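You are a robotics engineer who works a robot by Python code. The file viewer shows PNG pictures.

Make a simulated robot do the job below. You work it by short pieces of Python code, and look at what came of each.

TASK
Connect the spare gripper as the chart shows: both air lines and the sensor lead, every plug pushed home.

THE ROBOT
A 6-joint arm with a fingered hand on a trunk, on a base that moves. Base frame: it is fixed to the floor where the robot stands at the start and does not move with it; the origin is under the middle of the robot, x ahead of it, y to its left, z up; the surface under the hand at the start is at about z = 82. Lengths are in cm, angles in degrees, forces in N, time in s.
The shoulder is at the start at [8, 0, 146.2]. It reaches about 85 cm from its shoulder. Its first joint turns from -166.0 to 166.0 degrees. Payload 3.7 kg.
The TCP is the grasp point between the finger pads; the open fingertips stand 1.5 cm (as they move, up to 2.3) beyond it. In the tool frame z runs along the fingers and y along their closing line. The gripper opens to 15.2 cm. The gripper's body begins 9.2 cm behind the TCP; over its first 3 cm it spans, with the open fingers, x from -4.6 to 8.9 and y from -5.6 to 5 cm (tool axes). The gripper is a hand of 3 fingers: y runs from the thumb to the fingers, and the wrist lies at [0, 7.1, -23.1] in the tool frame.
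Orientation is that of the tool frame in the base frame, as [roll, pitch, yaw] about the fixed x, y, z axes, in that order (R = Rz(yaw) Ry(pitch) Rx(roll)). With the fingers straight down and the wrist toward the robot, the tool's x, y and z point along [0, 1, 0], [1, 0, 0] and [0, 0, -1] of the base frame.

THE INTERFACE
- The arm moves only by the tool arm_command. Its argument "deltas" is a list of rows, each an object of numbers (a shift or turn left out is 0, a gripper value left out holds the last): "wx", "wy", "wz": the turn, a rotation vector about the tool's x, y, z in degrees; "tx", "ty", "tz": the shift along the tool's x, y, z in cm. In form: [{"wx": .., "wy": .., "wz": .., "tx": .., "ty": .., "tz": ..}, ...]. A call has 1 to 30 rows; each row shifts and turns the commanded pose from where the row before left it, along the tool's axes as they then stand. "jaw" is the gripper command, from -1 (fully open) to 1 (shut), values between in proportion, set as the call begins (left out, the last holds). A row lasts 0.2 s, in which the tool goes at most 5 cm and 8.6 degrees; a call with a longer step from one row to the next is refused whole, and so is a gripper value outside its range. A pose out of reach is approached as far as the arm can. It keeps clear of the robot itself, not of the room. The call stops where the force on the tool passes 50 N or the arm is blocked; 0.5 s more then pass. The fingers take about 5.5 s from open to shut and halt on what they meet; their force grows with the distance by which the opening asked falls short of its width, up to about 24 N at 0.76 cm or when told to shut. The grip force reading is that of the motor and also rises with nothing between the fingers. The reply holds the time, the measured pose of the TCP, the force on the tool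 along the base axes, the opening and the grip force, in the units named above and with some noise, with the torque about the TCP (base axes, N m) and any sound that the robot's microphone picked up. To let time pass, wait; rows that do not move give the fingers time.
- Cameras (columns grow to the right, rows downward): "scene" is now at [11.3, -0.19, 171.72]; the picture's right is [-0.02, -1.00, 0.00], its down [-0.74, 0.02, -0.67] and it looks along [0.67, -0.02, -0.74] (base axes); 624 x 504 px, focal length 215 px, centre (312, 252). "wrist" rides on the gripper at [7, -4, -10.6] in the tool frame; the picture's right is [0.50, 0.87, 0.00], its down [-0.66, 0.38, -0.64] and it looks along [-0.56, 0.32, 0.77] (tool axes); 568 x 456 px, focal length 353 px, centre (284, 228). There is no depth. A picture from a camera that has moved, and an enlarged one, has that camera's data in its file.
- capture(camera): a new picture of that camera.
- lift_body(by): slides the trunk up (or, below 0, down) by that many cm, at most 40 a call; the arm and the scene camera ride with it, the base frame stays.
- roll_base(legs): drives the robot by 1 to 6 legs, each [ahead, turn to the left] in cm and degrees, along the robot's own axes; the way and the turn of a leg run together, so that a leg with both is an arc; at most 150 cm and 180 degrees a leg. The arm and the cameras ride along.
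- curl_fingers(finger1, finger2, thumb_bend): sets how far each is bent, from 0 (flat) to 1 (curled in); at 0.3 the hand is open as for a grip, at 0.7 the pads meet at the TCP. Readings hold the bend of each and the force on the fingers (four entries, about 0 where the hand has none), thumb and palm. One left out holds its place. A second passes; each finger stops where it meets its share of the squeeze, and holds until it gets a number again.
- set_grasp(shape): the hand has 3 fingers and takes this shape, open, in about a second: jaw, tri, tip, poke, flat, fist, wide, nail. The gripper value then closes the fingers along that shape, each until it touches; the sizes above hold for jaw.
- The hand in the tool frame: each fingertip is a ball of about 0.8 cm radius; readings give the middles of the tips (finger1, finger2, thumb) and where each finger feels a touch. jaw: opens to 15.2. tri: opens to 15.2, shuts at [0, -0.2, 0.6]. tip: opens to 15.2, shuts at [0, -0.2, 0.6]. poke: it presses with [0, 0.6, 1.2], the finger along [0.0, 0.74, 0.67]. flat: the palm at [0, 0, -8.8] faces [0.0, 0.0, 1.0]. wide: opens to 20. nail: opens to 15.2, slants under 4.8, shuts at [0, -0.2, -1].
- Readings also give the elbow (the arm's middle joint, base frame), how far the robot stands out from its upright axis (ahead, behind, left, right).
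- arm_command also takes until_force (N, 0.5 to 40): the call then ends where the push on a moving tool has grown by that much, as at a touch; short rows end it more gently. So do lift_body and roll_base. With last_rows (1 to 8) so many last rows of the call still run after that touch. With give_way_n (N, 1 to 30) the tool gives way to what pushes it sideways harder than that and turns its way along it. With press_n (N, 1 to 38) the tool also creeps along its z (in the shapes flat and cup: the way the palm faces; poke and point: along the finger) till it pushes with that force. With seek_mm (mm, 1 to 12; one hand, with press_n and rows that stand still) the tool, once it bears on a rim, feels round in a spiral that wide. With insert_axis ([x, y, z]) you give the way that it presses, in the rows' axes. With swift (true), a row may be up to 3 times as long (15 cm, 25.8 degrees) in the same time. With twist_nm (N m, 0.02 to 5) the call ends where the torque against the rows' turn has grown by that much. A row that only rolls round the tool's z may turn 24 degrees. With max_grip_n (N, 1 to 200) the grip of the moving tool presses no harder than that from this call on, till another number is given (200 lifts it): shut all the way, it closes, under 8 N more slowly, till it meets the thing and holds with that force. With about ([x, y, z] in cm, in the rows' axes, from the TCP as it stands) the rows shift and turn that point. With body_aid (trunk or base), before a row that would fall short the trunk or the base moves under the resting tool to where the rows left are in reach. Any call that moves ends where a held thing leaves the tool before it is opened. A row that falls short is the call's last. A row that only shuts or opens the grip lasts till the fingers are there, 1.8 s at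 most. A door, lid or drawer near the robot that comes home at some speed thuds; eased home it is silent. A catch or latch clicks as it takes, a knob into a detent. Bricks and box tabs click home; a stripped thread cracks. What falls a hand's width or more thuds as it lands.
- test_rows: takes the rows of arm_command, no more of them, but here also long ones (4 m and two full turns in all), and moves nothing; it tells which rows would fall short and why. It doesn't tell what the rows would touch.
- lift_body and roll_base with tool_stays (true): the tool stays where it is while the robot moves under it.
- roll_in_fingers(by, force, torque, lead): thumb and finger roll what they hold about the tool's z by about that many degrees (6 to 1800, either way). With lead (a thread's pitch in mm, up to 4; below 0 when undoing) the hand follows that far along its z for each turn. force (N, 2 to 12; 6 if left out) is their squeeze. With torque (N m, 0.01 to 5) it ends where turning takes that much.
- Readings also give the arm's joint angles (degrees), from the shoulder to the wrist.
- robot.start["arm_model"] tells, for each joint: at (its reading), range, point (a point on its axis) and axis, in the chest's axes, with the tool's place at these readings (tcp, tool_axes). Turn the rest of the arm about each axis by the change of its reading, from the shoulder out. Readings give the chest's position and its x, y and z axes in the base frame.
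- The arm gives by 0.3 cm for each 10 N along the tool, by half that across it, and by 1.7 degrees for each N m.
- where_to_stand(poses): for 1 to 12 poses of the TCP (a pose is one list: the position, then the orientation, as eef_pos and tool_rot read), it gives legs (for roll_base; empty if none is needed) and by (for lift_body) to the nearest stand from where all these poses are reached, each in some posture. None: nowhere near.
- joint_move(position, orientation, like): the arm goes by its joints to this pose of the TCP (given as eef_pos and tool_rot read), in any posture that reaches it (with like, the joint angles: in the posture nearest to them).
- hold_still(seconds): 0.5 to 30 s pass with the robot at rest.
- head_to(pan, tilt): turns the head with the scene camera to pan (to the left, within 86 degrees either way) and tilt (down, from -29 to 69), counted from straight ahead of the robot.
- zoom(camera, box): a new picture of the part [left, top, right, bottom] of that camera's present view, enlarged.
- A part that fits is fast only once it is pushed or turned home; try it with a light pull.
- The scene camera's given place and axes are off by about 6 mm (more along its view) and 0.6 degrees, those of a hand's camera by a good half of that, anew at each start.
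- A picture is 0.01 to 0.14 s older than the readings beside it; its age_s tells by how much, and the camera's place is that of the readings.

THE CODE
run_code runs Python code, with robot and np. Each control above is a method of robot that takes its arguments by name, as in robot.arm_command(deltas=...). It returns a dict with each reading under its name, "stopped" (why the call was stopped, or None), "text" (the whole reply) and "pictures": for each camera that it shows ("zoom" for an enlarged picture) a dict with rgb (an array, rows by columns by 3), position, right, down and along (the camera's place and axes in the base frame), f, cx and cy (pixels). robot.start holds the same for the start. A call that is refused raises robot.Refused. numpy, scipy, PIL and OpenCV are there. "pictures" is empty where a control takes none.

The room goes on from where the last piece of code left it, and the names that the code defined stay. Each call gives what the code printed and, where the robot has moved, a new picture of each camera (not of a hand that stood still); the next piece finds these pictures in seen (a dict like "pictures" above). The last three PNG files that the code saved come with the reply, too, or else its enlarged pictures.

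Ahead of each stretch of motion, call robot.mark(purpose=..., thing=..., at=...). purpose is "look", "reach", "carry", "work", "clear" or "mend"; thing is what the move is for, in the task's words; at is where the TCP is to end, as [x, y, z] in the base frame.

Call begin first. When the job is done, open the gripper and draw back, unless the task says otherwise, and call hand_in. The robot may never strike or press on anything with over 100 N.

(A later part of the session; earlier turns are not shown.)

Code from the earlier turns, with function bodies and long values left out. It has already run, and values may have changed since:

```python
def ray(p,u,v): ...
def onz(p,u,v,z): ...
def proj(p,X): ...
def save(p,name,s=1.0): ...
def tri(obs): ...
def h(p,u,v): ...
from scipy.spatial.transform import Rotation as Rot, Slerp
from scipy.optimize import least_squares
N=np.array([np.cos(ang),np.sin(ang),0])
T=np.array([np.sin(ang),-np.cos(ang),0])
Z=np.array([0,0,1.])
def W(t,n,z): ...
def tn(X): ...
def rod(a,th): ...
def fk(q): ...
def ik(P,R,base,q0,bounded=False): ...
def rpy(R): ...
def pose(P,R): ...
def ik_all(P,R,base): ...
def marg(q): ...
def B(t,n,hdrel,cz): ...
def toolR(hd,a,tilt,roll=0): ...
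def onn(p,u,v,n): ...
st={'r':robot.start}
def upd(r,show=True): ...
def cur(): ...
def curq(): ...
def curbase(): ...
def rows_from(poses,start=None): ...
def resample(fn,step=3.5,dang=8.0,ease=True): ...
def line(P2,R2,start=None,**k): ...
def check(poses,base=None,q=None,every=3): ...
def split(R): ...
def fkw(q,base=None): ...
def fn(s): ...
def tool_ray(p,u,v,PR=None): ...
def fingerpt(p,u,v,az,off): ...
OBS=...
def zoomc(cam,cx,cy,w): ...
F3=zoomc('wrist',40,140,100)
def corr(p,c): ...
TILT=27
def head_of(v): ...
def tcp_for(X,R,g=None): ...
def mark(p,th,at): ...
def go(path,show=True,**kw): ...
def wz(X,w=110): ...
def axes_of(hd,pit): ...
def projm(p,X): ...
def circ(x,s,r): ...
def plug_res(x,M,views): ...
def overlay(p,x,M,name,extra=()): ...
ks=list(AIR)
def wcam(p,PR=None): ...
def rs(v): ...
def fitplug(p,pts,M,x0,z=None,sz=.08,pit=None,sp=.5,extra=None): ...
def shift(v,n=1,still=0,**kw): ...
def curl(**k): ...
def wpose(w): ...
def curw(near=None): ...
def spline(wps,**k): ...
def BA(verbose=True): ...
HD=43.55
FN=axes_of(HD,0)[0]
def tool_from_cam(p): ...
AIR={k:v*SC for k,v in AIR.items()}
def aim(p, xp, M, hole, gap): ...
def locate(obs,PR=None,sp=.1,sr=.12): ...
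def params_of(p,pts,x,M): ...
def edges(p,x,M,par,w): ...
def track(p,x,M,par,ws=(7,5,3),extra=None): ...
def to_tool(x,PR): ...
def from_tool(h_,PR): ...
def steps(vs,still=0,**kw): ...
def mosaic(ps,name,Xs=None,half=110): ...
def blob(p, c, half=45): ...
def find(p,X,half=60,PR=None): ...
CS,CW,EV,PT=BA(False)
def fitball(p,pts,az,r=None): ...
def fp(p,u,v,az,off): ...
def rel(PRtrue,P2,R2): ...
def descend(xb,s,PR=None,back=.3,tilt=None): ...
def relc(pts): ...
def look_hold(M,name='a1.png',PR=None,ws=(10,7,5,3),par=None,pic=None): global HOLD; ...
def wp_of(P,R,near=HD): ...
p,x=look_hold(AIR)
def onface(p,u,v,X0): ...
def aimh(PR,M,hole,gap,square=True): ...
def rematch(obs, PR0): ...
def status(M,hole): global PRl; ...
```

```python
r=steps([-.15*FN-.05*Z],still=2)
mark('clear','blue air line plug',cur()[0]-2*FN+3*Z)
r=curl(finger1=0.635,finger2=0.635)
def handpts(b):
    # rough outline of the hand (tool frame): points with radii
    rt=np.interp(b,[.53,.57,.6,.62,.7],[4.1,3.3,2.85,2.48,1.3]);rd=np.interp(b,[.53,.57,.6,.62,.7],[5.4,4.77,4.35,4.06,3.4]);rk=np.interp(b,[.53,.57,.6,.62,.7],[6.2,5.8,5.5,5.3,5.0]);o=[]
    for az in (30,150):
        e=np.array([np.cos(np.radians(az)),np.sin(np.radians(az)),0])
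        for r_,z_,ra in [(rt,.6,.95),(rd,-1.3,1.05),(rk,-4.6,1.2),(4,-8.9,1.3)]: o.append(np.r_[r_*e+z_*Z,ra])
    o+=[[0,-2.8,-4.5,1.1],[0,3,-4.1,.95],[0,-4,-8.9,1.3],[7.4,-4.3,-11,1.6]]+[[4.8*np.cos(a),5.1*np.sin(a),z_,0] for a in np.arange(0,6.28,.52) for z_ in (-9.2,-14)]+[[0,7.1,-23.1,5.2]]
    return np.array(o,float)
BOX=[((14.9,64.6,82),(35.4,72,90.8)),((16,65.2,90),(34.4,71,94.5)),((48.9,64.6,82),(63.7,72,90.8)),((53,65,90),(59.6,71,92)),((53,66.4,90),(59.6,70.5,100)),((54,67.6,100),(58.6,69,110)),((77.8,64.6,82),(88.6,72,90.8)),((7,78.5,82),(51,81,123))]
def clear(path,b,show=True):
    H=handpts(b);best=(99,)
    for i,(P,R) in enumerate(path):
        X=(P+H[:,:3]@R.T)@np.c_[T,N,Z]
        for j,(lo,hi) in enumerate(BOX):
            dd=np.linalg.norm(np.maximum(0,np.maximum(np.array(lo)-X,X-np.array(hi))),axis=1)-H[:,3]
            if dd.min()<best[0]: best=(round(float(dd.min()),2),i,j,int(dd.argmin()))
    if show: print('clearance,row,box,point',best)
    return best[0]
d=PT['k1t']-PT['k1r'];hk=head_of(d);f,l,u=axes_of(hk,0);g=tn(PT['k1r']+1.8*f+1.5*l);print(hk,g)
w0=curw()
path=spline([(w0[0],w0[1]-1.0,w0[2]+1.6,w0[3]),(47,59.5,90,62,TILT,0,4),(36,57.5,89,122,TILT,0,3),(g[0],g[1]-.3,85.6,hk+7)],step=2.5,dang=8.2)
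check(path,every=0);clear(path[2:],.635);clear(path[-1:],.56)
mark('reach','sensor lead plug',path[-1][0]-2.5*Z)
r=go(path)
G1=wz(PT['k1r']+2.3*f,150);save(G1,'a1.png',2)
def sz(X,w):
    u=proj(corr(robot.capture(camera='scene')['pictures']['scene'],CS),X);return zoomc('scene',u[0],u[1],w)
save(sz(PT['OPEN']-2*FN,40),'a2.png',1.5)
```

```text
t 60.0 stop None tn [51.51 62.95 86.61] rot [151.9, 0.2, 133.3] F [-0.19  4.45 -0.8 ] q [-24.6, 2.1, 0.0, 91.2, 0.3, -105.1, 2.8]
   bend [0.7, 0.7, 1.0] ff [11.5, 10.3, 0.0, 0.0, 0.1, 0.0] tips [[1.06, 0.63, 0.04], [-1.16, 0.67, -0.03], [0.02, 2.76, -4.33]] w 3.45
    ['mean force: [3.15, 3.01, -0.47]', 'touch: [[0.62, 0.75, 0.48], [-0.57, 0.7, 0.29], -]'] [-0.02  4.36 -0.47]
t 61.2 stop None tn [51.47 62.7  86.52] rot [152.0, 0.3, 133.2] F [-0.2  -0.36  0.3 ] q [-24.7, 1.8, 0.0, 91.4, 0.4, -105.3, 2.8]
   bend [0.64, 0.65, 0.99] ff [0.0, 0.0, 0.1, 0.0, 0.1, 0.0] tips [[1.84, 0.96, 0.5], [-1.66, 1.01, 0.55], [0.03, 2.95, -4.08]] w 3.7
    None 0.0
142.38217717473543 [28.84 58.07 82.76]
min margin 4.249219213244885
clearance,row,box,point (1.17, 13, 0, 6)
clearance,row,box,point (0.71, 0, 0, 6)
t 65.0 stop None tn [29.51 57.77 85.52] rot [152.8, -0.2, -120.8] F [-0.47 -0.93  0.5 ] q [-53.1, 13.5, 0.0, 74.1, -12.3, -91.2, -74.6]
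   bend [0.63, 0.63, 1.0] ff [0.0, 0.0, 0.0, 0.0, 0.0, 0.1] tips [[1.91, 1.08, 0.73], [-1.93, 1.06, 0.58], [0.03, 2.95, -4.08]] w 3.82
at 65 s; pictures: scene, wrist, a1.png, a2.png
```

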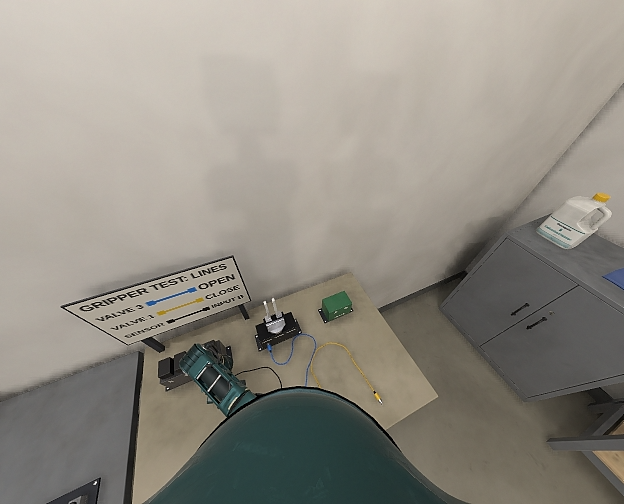

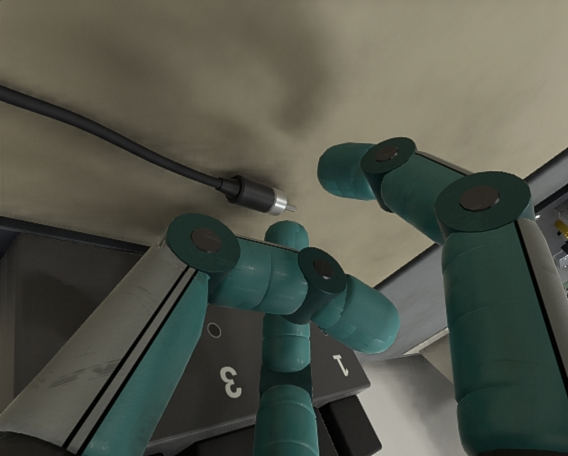

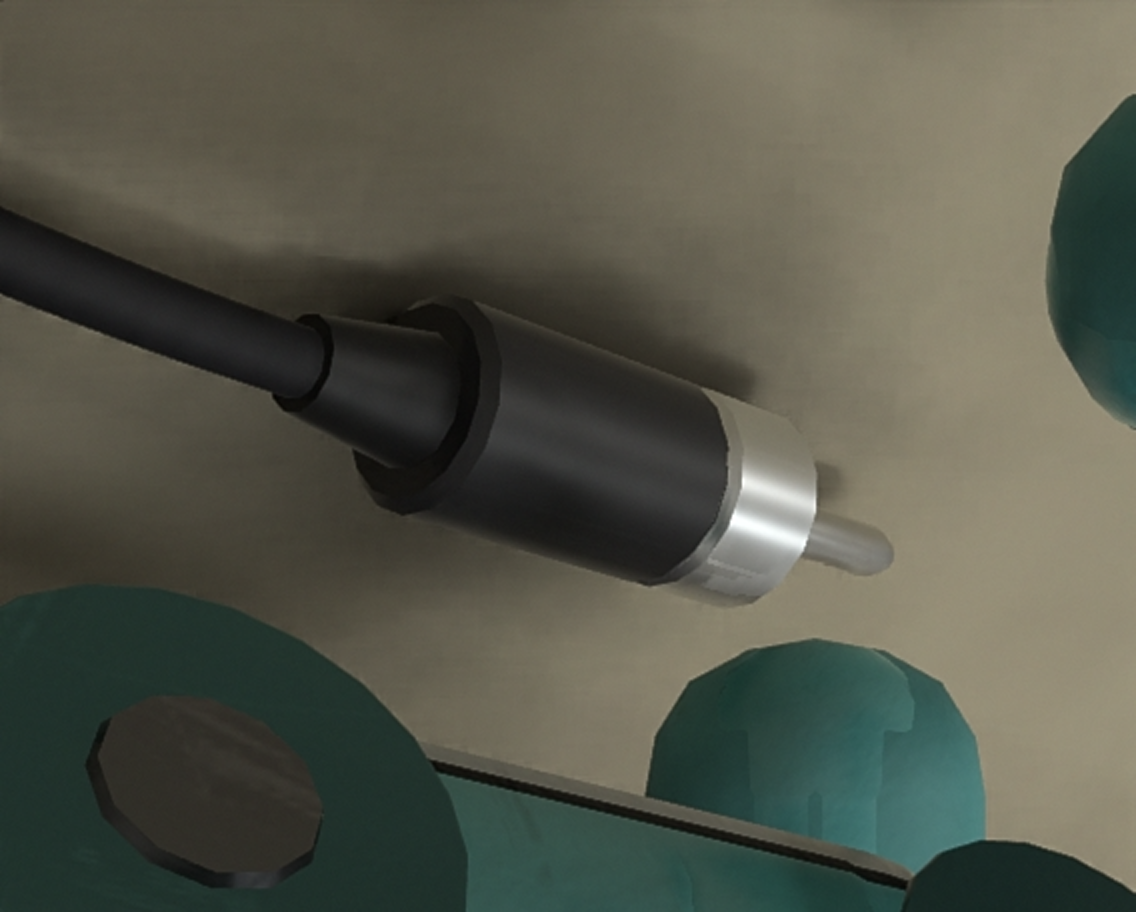

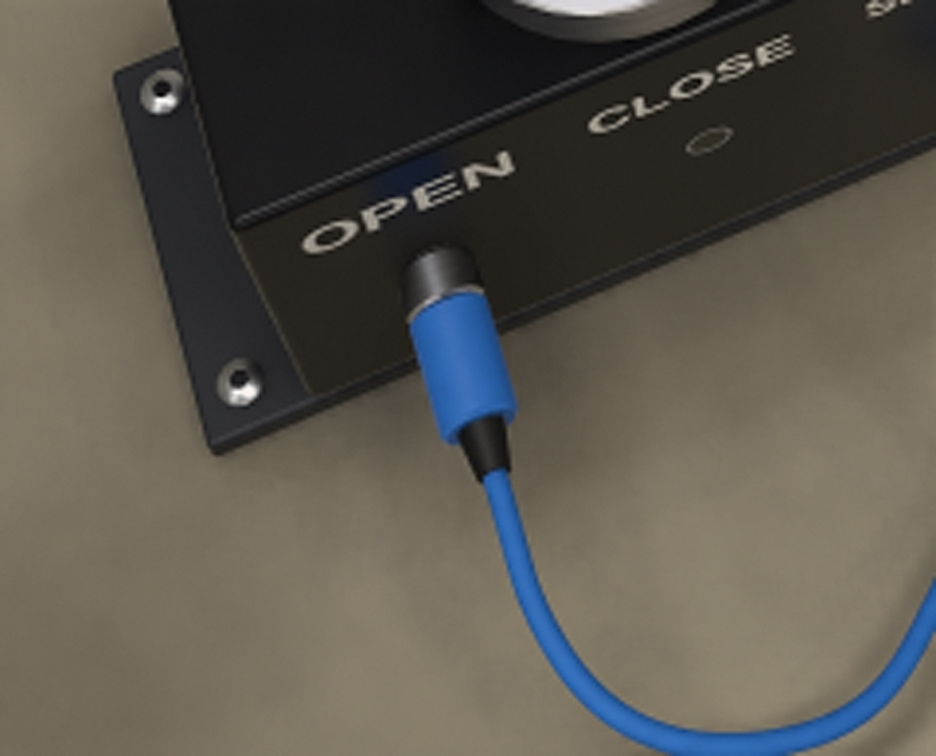

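```python
V=wz(PT['V3']+.9*Z,110);c=find(V,PT['V3']);print(c,proj(wcam(V),PT['V3'])*2);OBS['V3'].append(('w7',)+h(V,*c));VP3=V
OBS['k1r'].append(('w7',)+h(G1,303,363));OBS['k1t'].append(('w7',)+h(G1,886,554))
CS,CW,EV,PT2=BA(False);PT.update(PT2);print([tn(PT[k]) for k in ('V1','V3','OPEN','SENS','B','k1r','k1t')])
PR7=tool_from_cam(corr(G1,CW+EV['w7']));p7=wcam(G1,PR7)
vK=(p7,dict(rr=[(318,314),(333,345),(322,390),(292,412),(274,400)],rb=[(448,335),(463,380),(445,440),(405,467)],rf=[(450,307),(480,360),(465,440),(410,497)],ch=[(462,296),(499,350),(488,440),(440,500),(405,514),(355,465)],bc=[(712,400),(728,460),(712,525),(665,580)],cf=[(795,422),(817,480),(800,555),(752,602)],side=[(520,318),(670,376),(470,528),(620,575)],pin=[(845,518),(830,564)],pe=[(878,531),(862,575)],tip=[(894,555)]))
vK3=(corr(F3,CW+EV['w1']),dict(rr=[(128,98),(150,125),(205,139),(255,125),(270,100)],rb=[(152,255),(200,281),(260,284),(325,262),(341,232)],rf=[(103,235),(150,290),(245,309),(340,285),(381,232)],ch=[(87,232),(130,305),(250,333),(360,305),(406,240)],bc=[(230,568),(290,593),(380,594),(460,558)],cf=[(265,672),(340,700),(440,695),(505,655)],side=[(115,330),(180,495),(425,310),(470,450)],pin=[(385,740),(452,720)],pe=[(400,777),(467,768)],tip=[(445,798)]))
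SEN0={k:np.array(v) for k,v in AIR.items()};SEN0['pe']=np.array([4.72,.18]);SEN0['tip']=np.array([4.98,.08]);m0=np.array([SEN0[k] for k in ks]).ravel()
def rs(v):
    M=dict(zip(ks,v[8:].reshape(-1,2)));w=np.full(16,.06);w[0]=.001
    return np.r_[plug_res(v[:5],M,[vK])/.01,plug_res(v[:5]+np.r_[v[5:8],0,0],M,[vK3])/.01,v[5:8]/.06,(v[8:]-m0)/w,v[4]/.3,(v[2]-PT['k1r'][2])/.05]
s=least_squares(rs,np.r_[PT['k1r'],hk,0,0,0,0,m0]);xb=s.x[:5];SEN=dict(zip(ks,s.x[8:].reshape(-1,2)));print(tn(xb[:3]),xb[3:],s.x[5:8],SEN,s.cost);print(AIR)
overlay(p7,xb,SEN,'a1.png')
```

```text
[511.73 241.21] [531.19 256.5 ]
scene [ 0.18 -0.39  0.14  0.22  0.31  0.01] wrist [-0.08  0.1   0.4  -0.12 -0.21 -0.32] +- [0.05 0.05 0.06 0.11 0.13 0.1 ] cost 48.778352546437326
[array([18.16, 64.64, 86.54]), array([27.76, 64.66, 86.54]), array([51.52, 64.65, 86.55]), array([61.1 , 64.67, 86.54]), array([85.72, 64.71, 86.54]), array([30.28, 59.74, 82.8 ]), array([25.41, 59.05, 82.79])]
[30.11 59.75 82.65] [142.3    3.27] [ 0.11 -0.08  0.07] {'rr': array([0.  , 0.28]), 'rb': array([0.8, 0.4]), 'rf': array([0.79, 0.57]), 'ch': array([0.86, 0.64]), 'bc': array([2.63, 0.62]), 'cf': array([3.39, 0.62]), 'pe': array([4.54, 0.17]), 'tip': array([4.76, 0.09])} 342.03085288162316
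{'rr': array([-0.  ,  0.27]), 'rb': array([0.81, 0.39]), 'rf': array([0.8 , 0.57]), 'ch': array([0.87, 0.64]), 'bc': array([2.72, 0.63]), 'cf': array([3.47, 0.65]), 'pe': array([4.28, 0.27]), 'tip': array([4.48, 0.11])}
at 65 s; pictures: a1.png
```

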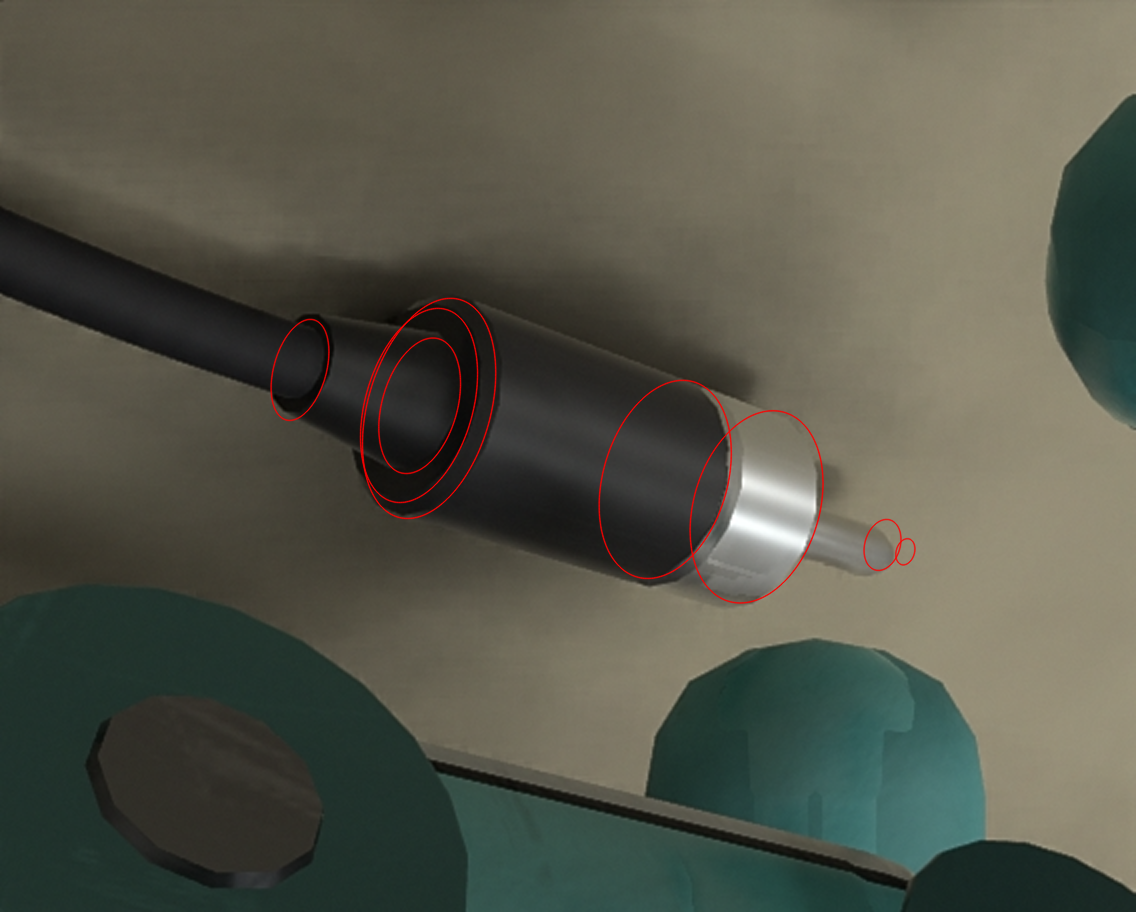

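```python
OBS['k1r'].pop();OBS['k1t'].pop()
CS,CW,EV,PT2=BA(False);PT.update(PT2);print([tn(PT[k]) for k in ('V1','V3','OPEN','SENS','B','k1r','k1t')])
PR7=tool_from_cam(corr(G1,CW+EV['w7']));p7=wcam(G1,PR7);vK=(p7,vK[1]);vK3=(corr(F3,CW+EV['w1']),vK3[1])
nop=lambda d:{k:v for k,v in d.items() if k not in('tip','pe','pin')}
xa=fitplug(p7,nop(vK[1]),AIR,np.r_[PT['k1r'],hk,0]);xc=fitplug(vK3[0],nop(vK3[1]),AIR,np.r_[PT['k1r'],hk,0])
def rs(v):
    M=dict(zip(ks,v[10:].reshape(-1,2)));w=np.full(16,.03);w[0]=.001;w[12:]=.2
    return np.r_[plug_res(v[:5],M,[vK])/.01,plug_res(v[5:10],M,[vK3])/.01,(v[10:]-m0)/w,v[4]/.7,v[9]/.7,(v[2]-82.76)/.1,(v[7]-82.76)/.1]
s=least_squares(rs,np.r_[xa,xc,m0]);xb=s.x[:5];SEN=dict(zip(ks,s.x[10:].reshape(-1,2)));print(tn(xb[:3]),xb[3:],tn(s.x[5:8]),s.x[8:10],SEN,s.cost)
overlay(p7,xb,SEN,'a1.png')
```

```text
scene [ 0.29 -0.24  0.24  0.28  0.26  0.06] wrist [-0.1   0.08  0.39 -0.2  -0.17 -0.2 ] +- [0.05 0.05 0.06 0.11 0.13 0.1 ] cost 19.041852073719923
[array([18.23, 64.58, 86.62]), array([27.8 , 64.58, 86.62]), array([51.52, 64.58, 86.62]), array([61.09, 64.6 , 86.62]), array([85.64, 64.63, 86.62]), array([30.39, 59.82, 82.75]), array([25.46, 59.05, 82.72])]
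plug rear [30.06 59.7  82.73] hd,pitch [138.78   0.93] sd [0.01 0.06 0.06 0.28 0.38] cost 12.9
plug rear [30.36 59.82 82.72] hd,pitch [142.59   0.84] sd [0.06 0.08 0.1  0.2  0.4 ] cost 7.8
[30.11 59.66 82.78] [138.15   0.18] [30.45 59.81 82.81] [142.39   0.01] {'rr': array([-0.  ,  0.28]), 'rb': array([0.8, 0.4]), 'rf': array([0.79, 0.56]), 'ch': array([0.87, 0.64]), 'bc': array([2.71, 0.64]), 'cf': array([3.49, 0.66]), 'pe': array([4.78, 0.16]), 'tip': array([4.99, 0.05])} 23.45035840706931
at 65 s; pictures: a1.png
```

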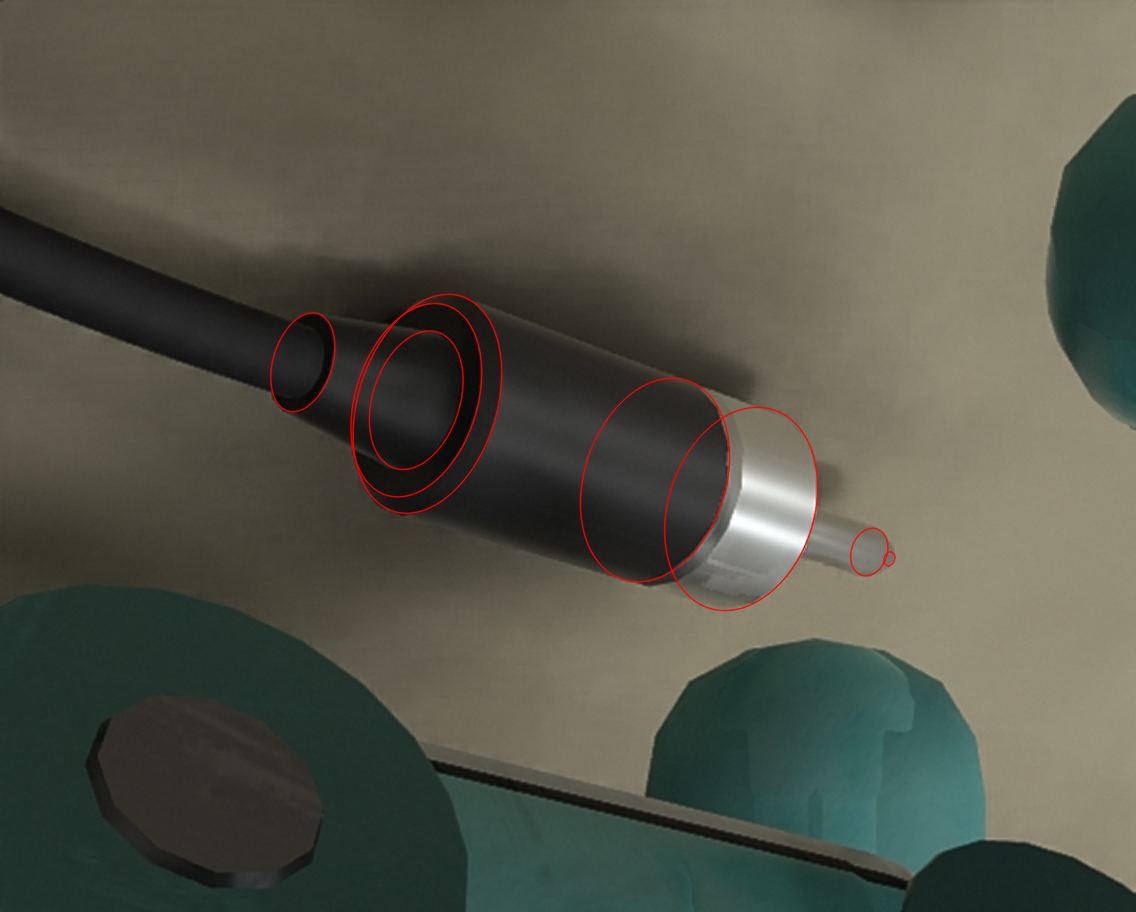

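```python
for k in ('rr','rb','rf','ch','bc','cf'): SEN[k]=AIR[k].copy()
SEN['pe']=np.array([4.8,.17]);SEN['tip']=np.array([4.97,.07])
def descend(xb,s,PR=None,side=0,dyaw=0,b=.555):
    f,l,u=axes_of(xb[3],0);Xg=xb[:3]+s*f+side*l;Xg[2]=xb[2]+.38;Rg=toolR(xb[3]+dyaw,90,TILT)
    Pg,Rg=rel(PR or cur(),tcp_for(Xg,Rg),Rg);P,R=cur();H=P[2]-Pg[2]
    n=max(2,int(np.ceil((H-.45)/.48)));hs=list(np.linspace(H,.45,n+1)[1:])+[.25,.1,0,-.1,-.2,-.3,-.4,-.5,-.48];path=[]
    for i,z in enumerate(hs):
        w=min(1,(i+1)/max(1,n-2));Q=P+(Pg-P)*w;Q[2]=Pg[2]+z
        path.append((Q,R@Rot.from_rotvec(Rot.from_matrix(R.T@Rg).as_rotvec()*w).as_matrix()))
    assert clear(path,b)>.1
    return path
path=descend(xb,1.45,PR7,side=1.2,dyaw=6)
r=curl(finger1=.555,finger2=.555)
r=go(path,until_force=2.5,last_rows=1)
assert 'a touch' in r['text'] and r['eef_pos'][2]<83.15
r=curl(finger1=1.0,finger2=1.0)
p=wcam(zoomc('wrist',290,208,104));save(p,'a1.png',2)
```

```text
clearance,row,box,point (0.02, 13, 0, 6)
Traceback (most recent call last):
  File "code52", line 12, in <module>
    path=descend(xb,1.45,PR7,side=1.2,dyaw=6)
  File "code52", line 10, in descend
    assert clear(path,b)>.1
           ^^^^^^^^^^^^^^^^
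AssertionError
at 65 s; pictures: none, as the robot has not moved
```

```python
path=descend(xb,1.4,PR7,side=1.5,dyaw=6)
r=curl(finger1=.555,finger2=.555)
r=go(path,until_force=2.5,last_rows=1)
assert 'a touch' in r['text'] and r['eef_pos'][2]<83.15
r=curl(finger1=1.0,finger2=1.0)
p=wcam(zoomc('wrist',290,208,104));save(p,'a1.png',2)
```

```text
clearance,row,box,point (0.31, 2, 0, 6)
t 66.1 stop None tn [29.5  57.78 85.5 ] rot [152.7, -0.4, -120.5] F [-0.98 -0.31 -0.3 ] q [-53.1, 13.5, 0.0, 74.0, -12.3, -91.2, -74.7]
   bend [0.55, 0.55, 0.99] ff [0.0, 0.0, 0.0, 0.1, 0.0, 0.1] tips [[3.18, 1.84, 0.63], [-3.21, 1.81, 0.65], [0.03, 2.95, -4.08]] w 4.2
    None 0.0
t 69.2 stop None tn [29.52 58.12 82.82] rot [153.1, 0.0, -125.5] F [ 0.01 -0.57  1.5 ] q [-53.2, 14.3, 0.0, 66.9, -12.3, -85.8, -68.4]
   bend [0.55, 0.55, 1.0] ff [0.0, 1.6, 0.0, 0.0, 0.0, 0.0] tips [[3.18, 1.94, 0.4], [-3.21, 1.81, 0.65], [0.03, 2.95, -4.08]] w 4.12
    ['touch: [-, [-3.45, 1.36, 1.6], -]', 'a touch in row 11; it went on from row 14']
t 70.4 stop None tn [29.61 58.21 82.91] rot [153.1, 0.5, -126.1] F [-1.41 -0.04  2.6 ] q [-53.2, 14.0, 0.0, 67.7, -12.5, -85.9, -67.9]
   bend [0.59, 0.63, 0.99] ff [1.4, 2.0, 0.0, 0.1, 0.0, 0.0] tips [[2.63, 1.6, 0.49], [-1.99, 1.07, 0.36], [0.03, 2.95, -4.08]] w 3.95
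    [[2.84, 0.96, 1.43], [-1.97, 0.6, 1.35], None] 2.1
at 70 s; pictures: scene, wrist, a1.png
```

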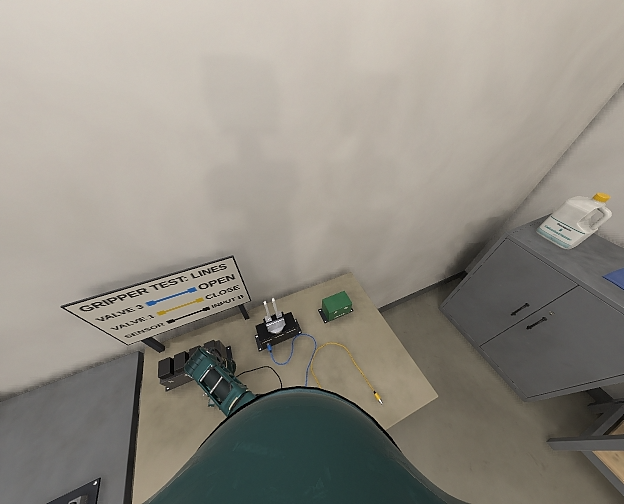

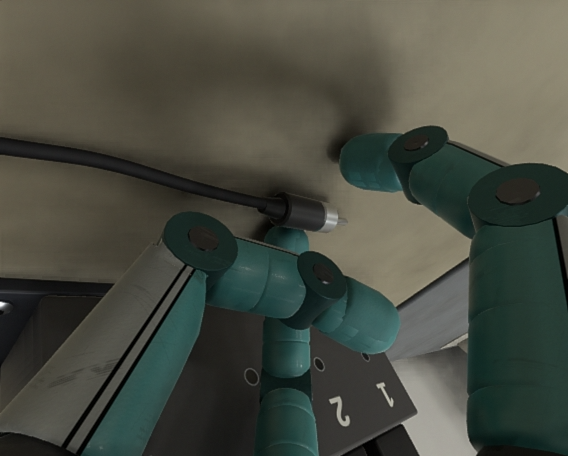

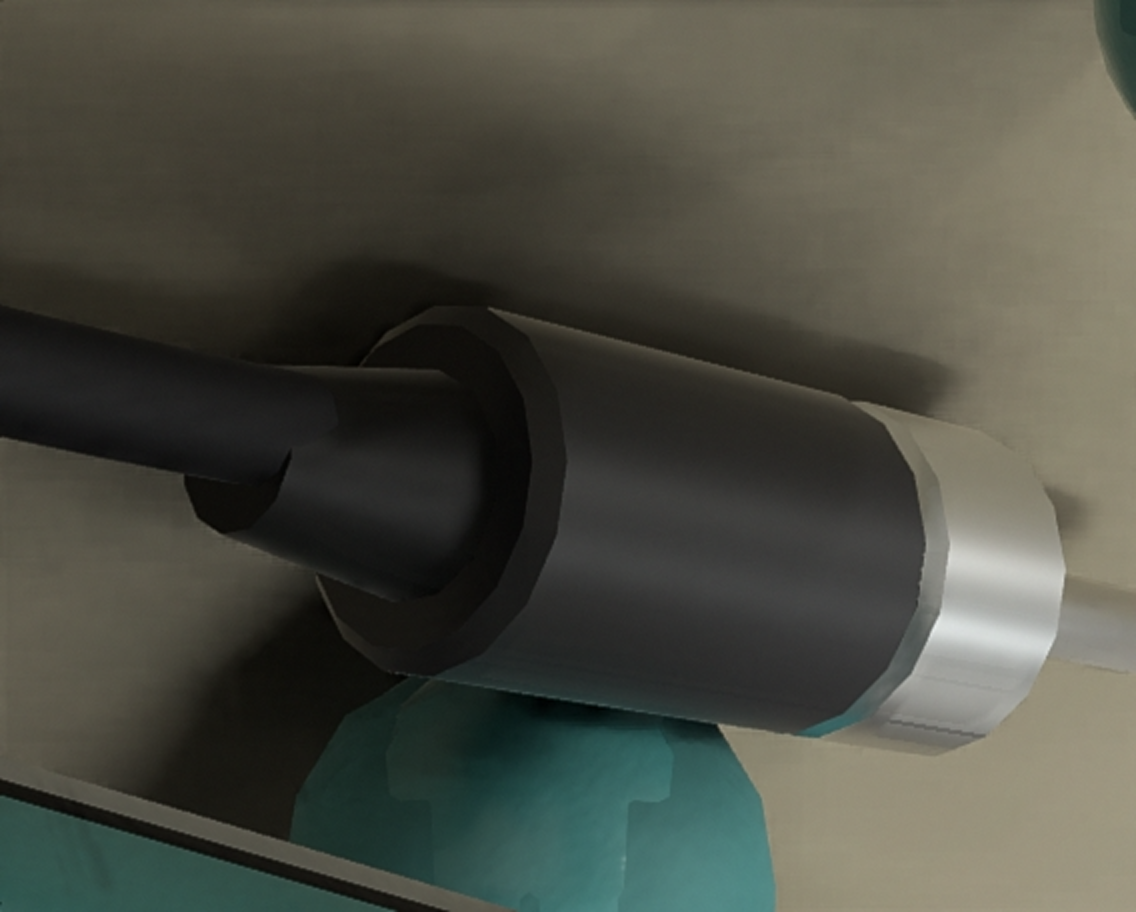

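```python
c=robot.capture(camera='wrist');save(c['pictures']['wrist'],'a1.png');print(c.keys())
```

```text
dict_keys(['stopped', 'text', 'taken', 'pictures'])
at 72 s; pictures: a1.png
```

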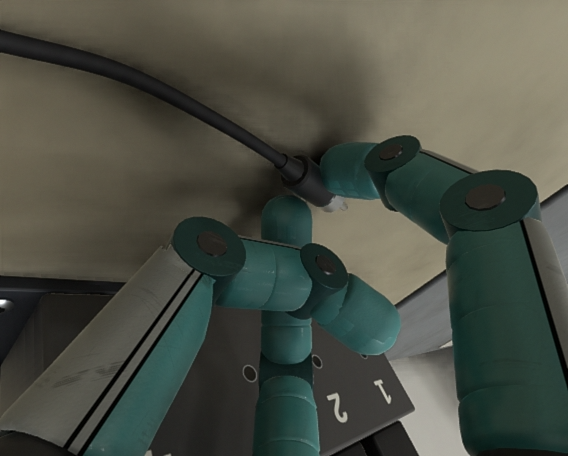

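```python
mark('mend','sensor lead plug',cur()[0])
r=curl(finger1=.555,finger2=.555)
p=wcam(zoomc('wrist',312,182,120));save(p,'a1.png',2)
Vb=wz(PT['V3'],110);Vc=wz(PT['V2']/2+PT['V1']/2+.8*Z,130);PRV=cur()
cs=[find(Vb,PT['V3']),find(Vc,PT['V2'])];print(cs)
overlay(wcam(Vc),None,None,'a2.png',[PT['V1'],PT['V2']])
```

```text
t 73.1 stop None tn [29.73 58.24 82.87] rot [153.3, 0.4, -126.2] F [0.2  0.36 1.6 ] q [-53.3, 13.9, 0.0, 67.4, -12.6, -85.9, -67.8]
   bend [0.55, 0.56, 1.0] ff [1.2, 0.0, 0.0, 0.0, 0.0, 0.0] tips [[3.27, 1.91, 0.54], [-3.13, 1.83, 0.51], [0.03, 2.95, -4.08]] w 4.23
    [[3.45, 1.44, 1.64], None, None] 0.4
[None, array([283.24, 384.  ])]
at 73 s; pictures: scene, wrist, a1.png, a2.png
```

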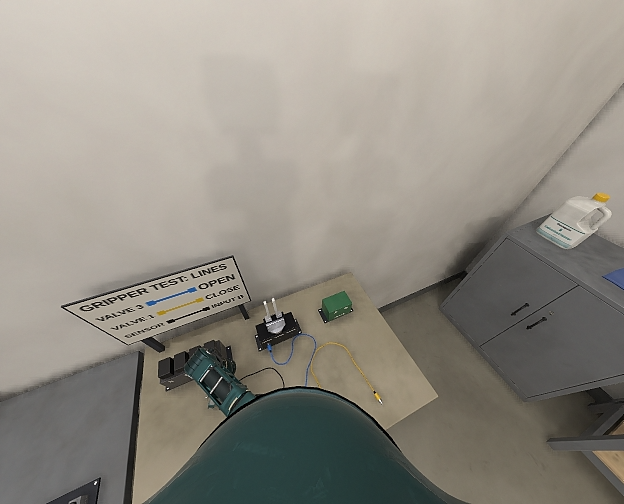

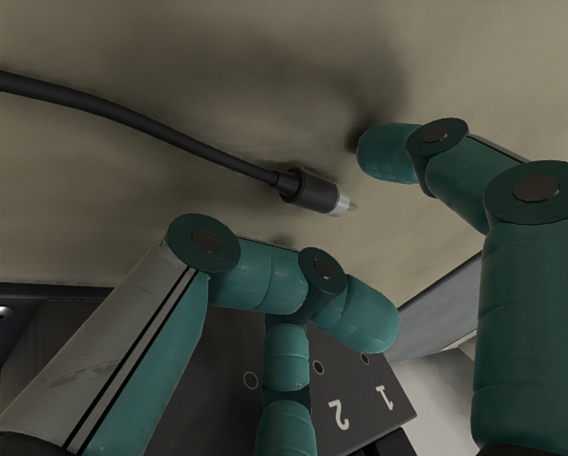

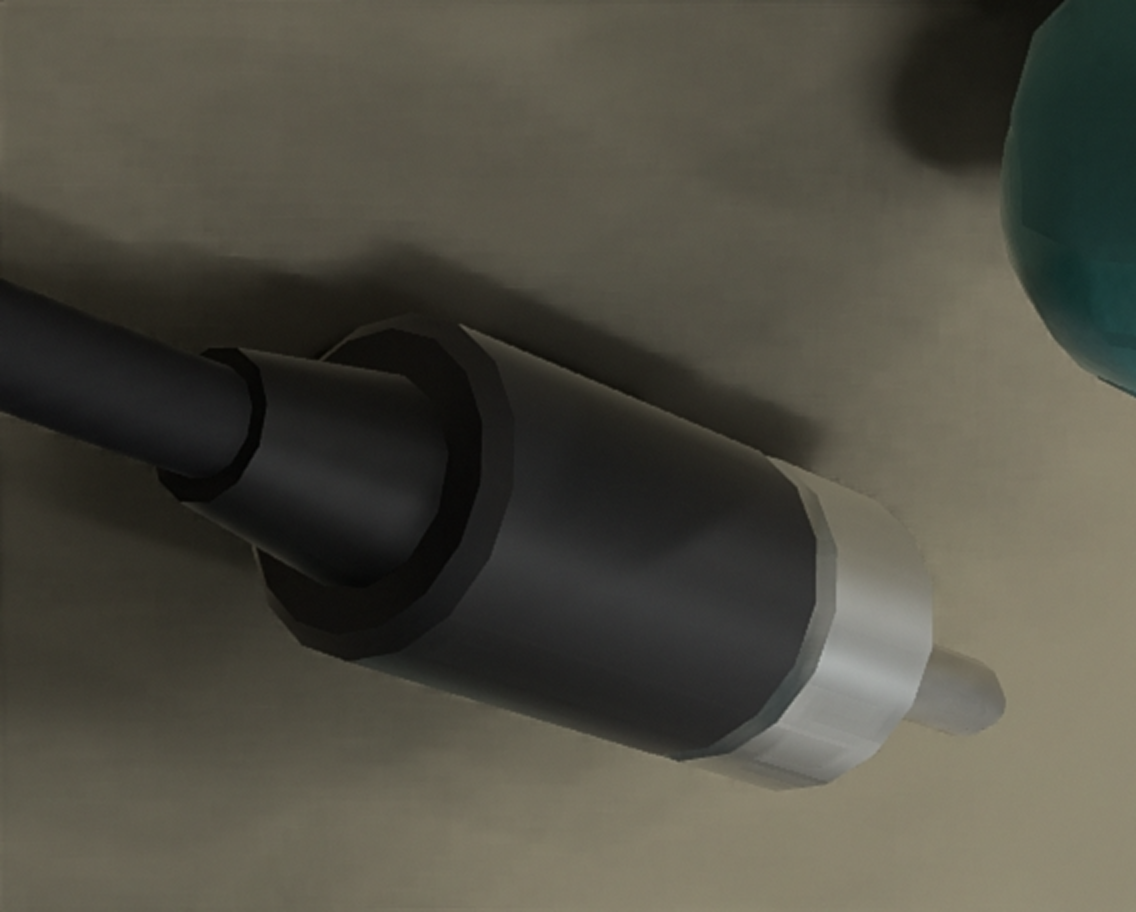

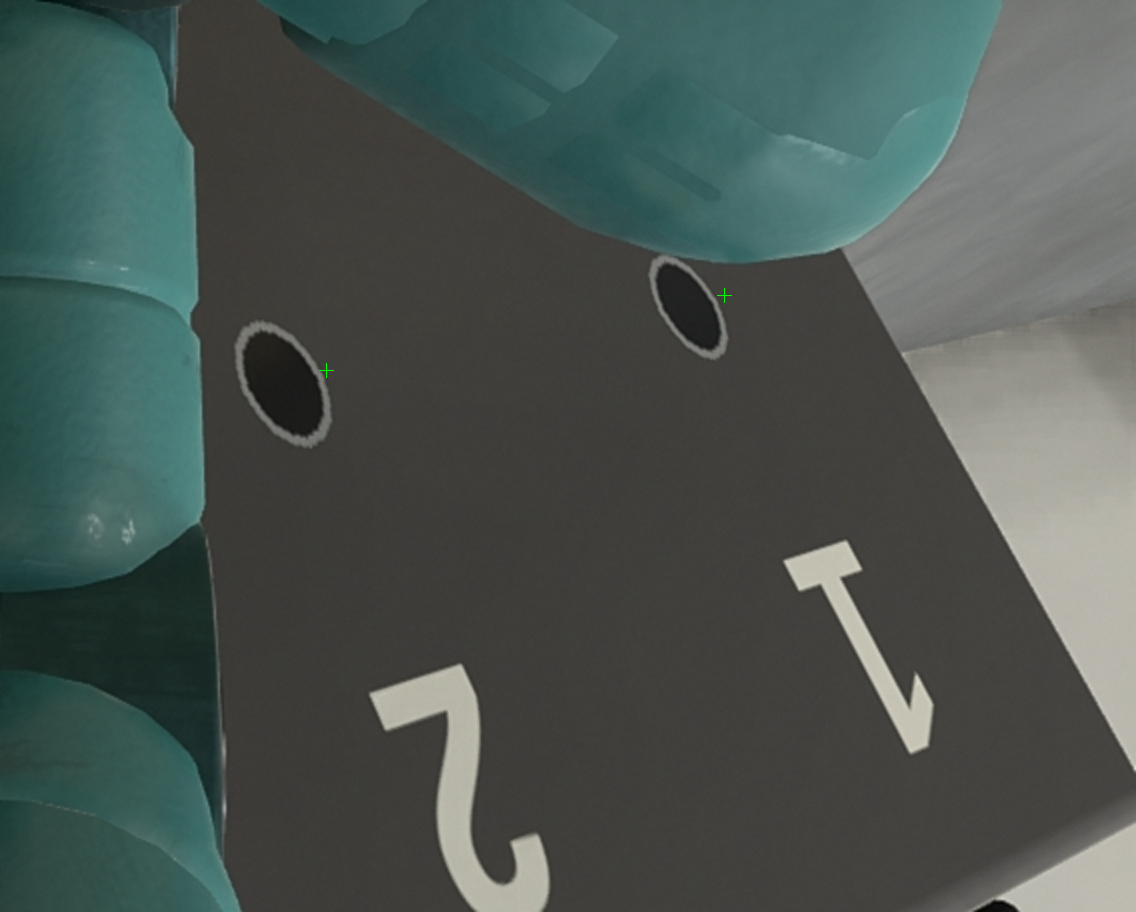

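```python
xb=fitplug(p,dict(rr=[(240,349),(266,400),(250,460),(215,497),(182,501),(157,473)],rb=[(410,377),(447,450),(428,535),(370,585)],rf=[(440,343),(482,430),(462,540),(395,617),(340,634)],ch=[(462,324),(513,420),(492,535),(430,628),(355,660),(300,642),(410,314)],bc=[(797,487),(817,560),(800,655),(740,732)],cf=[(905,525),(933,620),(915,700),(870,760)],side=[(540,358),(720,435),(460,697),(640,750)],pin=[(950,652),(925,726)],tip=[(1006,705)]),SEN,np.r_[W(30,57.6,82.75),130,0],z=82.75,sz=.1)
f,l,u=axes_of(xb[3],0);P,R=cur();w0=curw();Xg=xb[:3]+1.8*f;Xg[2]=w0[2]+.13;Rg=toolR(xb[3],90,TILT,w0[5]/2);Pg=tcp_for(Xg,Rg);print(w0,tn(Xg))
path=line(Pg,Rg,step=.5,dang=4,ease=False);path=[(Q+(.2 if i<len(path)-1 else 0)*Z,R_) for i,(Q,R_) in enumerate(path)]
cl=clear(path,.555);print(clear(path[-1:],.555))
```

```text
plug rear [33.69 55.78 85.59] hd,pitch [132.39  -5.62] sd [0.01 0.05 0.05 0.25 0.28] cost 3714.4
[ 29.16  58.13  83.16 143.8   26.7   -0.4    0.  ] [31.89 55.81 83.29]
clearance,row,box,point (0.5, 0, 0, 6)
clearance,row,box,point (2.46, 0, 0, 6)
2.46
at 73 s; pictures: none, as the robot has not moved
```

```python
def init_from(p,rear,tip,z=82.75):
    a=onz(p,rear[0]/2,rear[1]/2,z);b=onz(p,tip[0]/2,tip[1]/2,z);print('len',np.linalg.norm(a-b).round(2));return np.r_[a,head_of(b-a),0]
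ptsK=dict(rr=[(240,349),(266,400),(250,460),(215,497),(182,501),(157,473)],rb=[(410,377),(447,450),(428,535),(370,585)],rf=[(440,343),(482,430),(462,540),(395,617),(340,634)],ch=[(462,324),(513,420),(492,535),(430,628),(355,660),(300,642),(410,314)],bc=[(797,487),(817,560),(800,655),(740,732)],cf=[(905,525),(933,620),(915,700),(870,760)],side=[(540,358),(720,435),(460,697),(640,750)],pin=[(950,652),(925,726)])
xb=fitplug(p,ptsK,SEN,init_from(p,(210,425),(995,703)),z=82.75,sz=.1)
f,l,u=axes_of(xb[3],0);P,R=cur();w0=curw();Xg=xb[:3]+1.8*f;Xg[2]=w0[2]+.13;Rg=toolR(xb[3],90,TILT,w0[5]/2);Pg=tcp_for(Xg,Rg);print(w0,tn(Xg))
path=line(Pg,Rg,step=.5,dang=4,ease=False);path=[(Q+(.2 if i<len(path)-1 else 0)*Z,R_) for i,(Q,R_) in enumerate(path)]
cl=clear(path,.555);print(len(path))
```

```text
len 5.01
plug rear [31.21 57.37 82.8 ] hd,pitch [135.01   0.62] sd [0.02 0.05 0.04 0.2  0.3 ] cost 3.9
[ 29.16  58.13  83.16 143.8   26.7   -0.4    0.  ] [29.41 57.32 83.29]
clearance,row,box,point (0.46, 0, 0, 6)
3
at 73 s; pictures: none, as the robot has not moved
```

```python
r=go(path)
r=curl(finger1=1.0,finger2=1.0)
p=wcam(zoomc('wrist',290,208,104))
def bright(p,g=.6):
    q=dict(p);q['rgb']=(255*(p['rgb']/255.)**g).astype(np.uint8);return q
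save(bright(p),'a1.png',2)
```

```text
t 74.3 stop None tn [29.77 57.24 82.84] rot [153.2, 0.1, -134.9] F [ 0.43 -0.27 -0.2 ] q [-54.2, 11.2, 0.0, 71.5, -11.4, -89.4, -58.8]
   bend [0.55, 0.55, 0.99] ff [0.0, 0.0, 0.1, 0.0, 0.0, 0.1] tips [[3.26, 1.78, 0.61], [-3.21, 1.71, 0.62], [0.03, 2.95, -4.08]] w 4.22
t 75.3 stop None tn [29.8  57.23 82.8 ] rot [153.2, 0.1, -134.9] F [ 0.01 -0.42  0.6 ] q [-54.1, 11.3, 0.0, 71.4, -11.4, -89.3, -58.9]
   bend [0.7, 0.7, 1.0] ff [9.7, 10.1, 0.0, 0.0, 0.1, 0.0] tips [[1.2, 0.66, 0.01], [-1.12, 0.64, -0.04], [0.03, 2.95, -4.08]] w 3.2
    [[0.69, 0.72, 0.47], [-0.58, 0.69, 0.47], None] 10.0
at 75 s; pictures: scene, wrist, a1.png
```

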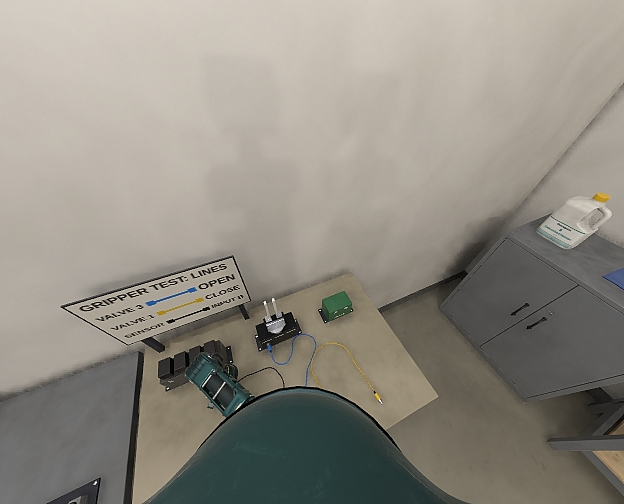

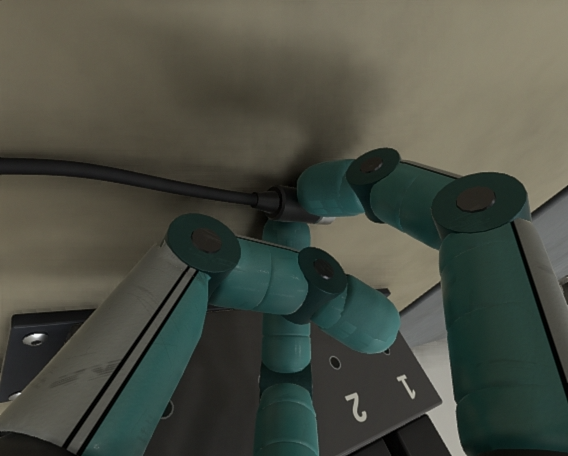

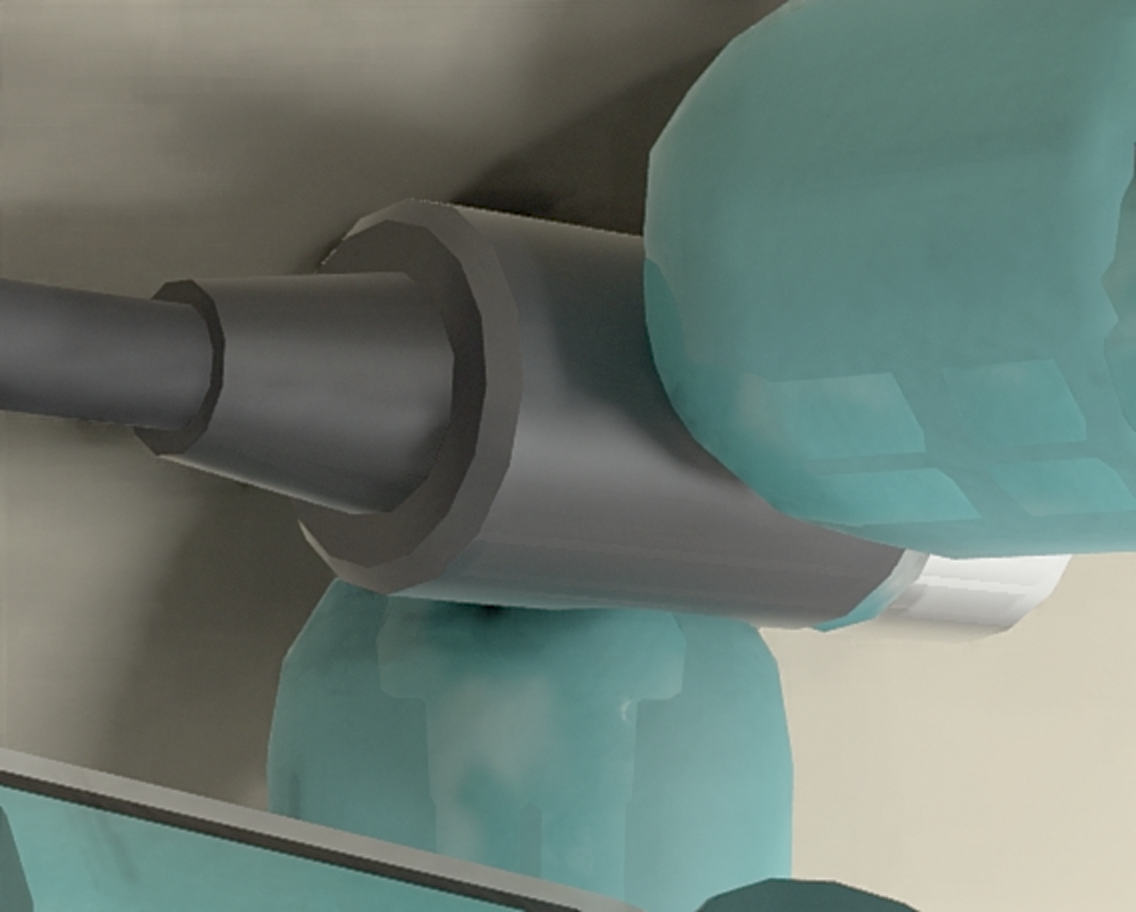

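```python
ptsN=dict(rr=[(190,280),(213,300),(224,345),(213,410),(190,448),(160,456)],rb=[(410,275),(442,315),(455,365),(445,440),(420,485),(385,513)],rf=[(420,223),(465,272),(485,345),(475,445),(440,520),(380,564)],ch=[(418,199),(490,248),(520,345),(508,465),(460,555),(385,594),(335,573),(360,220)],side=[(500,214),(620,233),(480,602),(790,627)],bc=[(902,556),(878,587),(845,616)],cf=[(1066,562),(1048,597),(1015,624)])
x=fitplug(p,ptsN,SEN,xb);HOLD=to_tool(x,cur());print(HOLD,'mid',HOLD[0]+2.15*HOLD[1]);relc(st['r']['touch']);relc(st['r']['fingertips'][:2])
PARH=params_of(p,ptsN,x,SEN);HOLD2=HOLD
P2,R2=aim(p,x,SEN,PT['B']-.5*T-.5*Z,1.6);w0=curw()
path=spline([(w0[0]+.3,w0[1]-.5,86,w0[3]-3),(35,53,91,115,TILT,0,6),(52,49,92.5,75,TILT,0,12),(72,51,91,48,TILT,0,6),(83,56,87.5,HD),wp_of(P2,R2)],step=3,dang=7);check(path,every=0);clear(path[1:],.7);print(len(path))
mark('carry','sensor lead plug',P2)
r=go(path+[path[-1]])
p,x=look_hold(SEN)
I3=wz(PT['B']+.7*Z,104);I5=wz(PT['A']-1*Z-1.5*T,150)
overlay(wcam(I3),None,None,'a2.png',[PT['B']]);overlay(wcam(I5),None,None,'a3.png',[PT['A'],PT['is2']])
```

```text
plug rear [31.28 57.22 82.68] hd,pitch [135.31   0.56] sd [0.01 0.05 0.04 0.37 0.31] cost 3.2
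(array([ 0.05, -1.37, -0.56]), array([0.  , 0.9 , 0.44])) mid [0.06 0.56 0.39]
  s,lat,up [2.33 0.63 0.  ]
  s,lat,up [ 2.3  -0.64 -0.01]
  s,lat,up [2.08 1.14 0.39]
  s,lat,up [ 2.03 -1.18  0.43]
tip-hole [-58.83  -7.56  -3.39] angle 57.3
min margin 9.646900348113178
clearance,row,box,point (2.88, 22, 6, 5)
24
NOT RUN would fall short: row 9, 10, 11, 12 (row 9: the arm would meet the robot's body; short by 2.9 cm and 7.0 degrees; another posture of the arm reaches the last pose; with body_aid the robot looks for a place from which the rows are in reach)
fingertips at the last pose, as now bent (base frame): [[101.8, -19.6, 86.4], [103.4, -21.1, 86.4], [102.8, -20.3, 90.9]]
plug rear [31.25 57.24 82.65] hd,pitch [135.3    0.69] n 37 cost 2.7 tip [26.29 57.08 82.71]
hold [ 0.03 -1.36 -0.52] [0.004, 0.898, 0.44]
at 75 s; pictures: scene, wrist, a1.png, a2.png, a3.png
```

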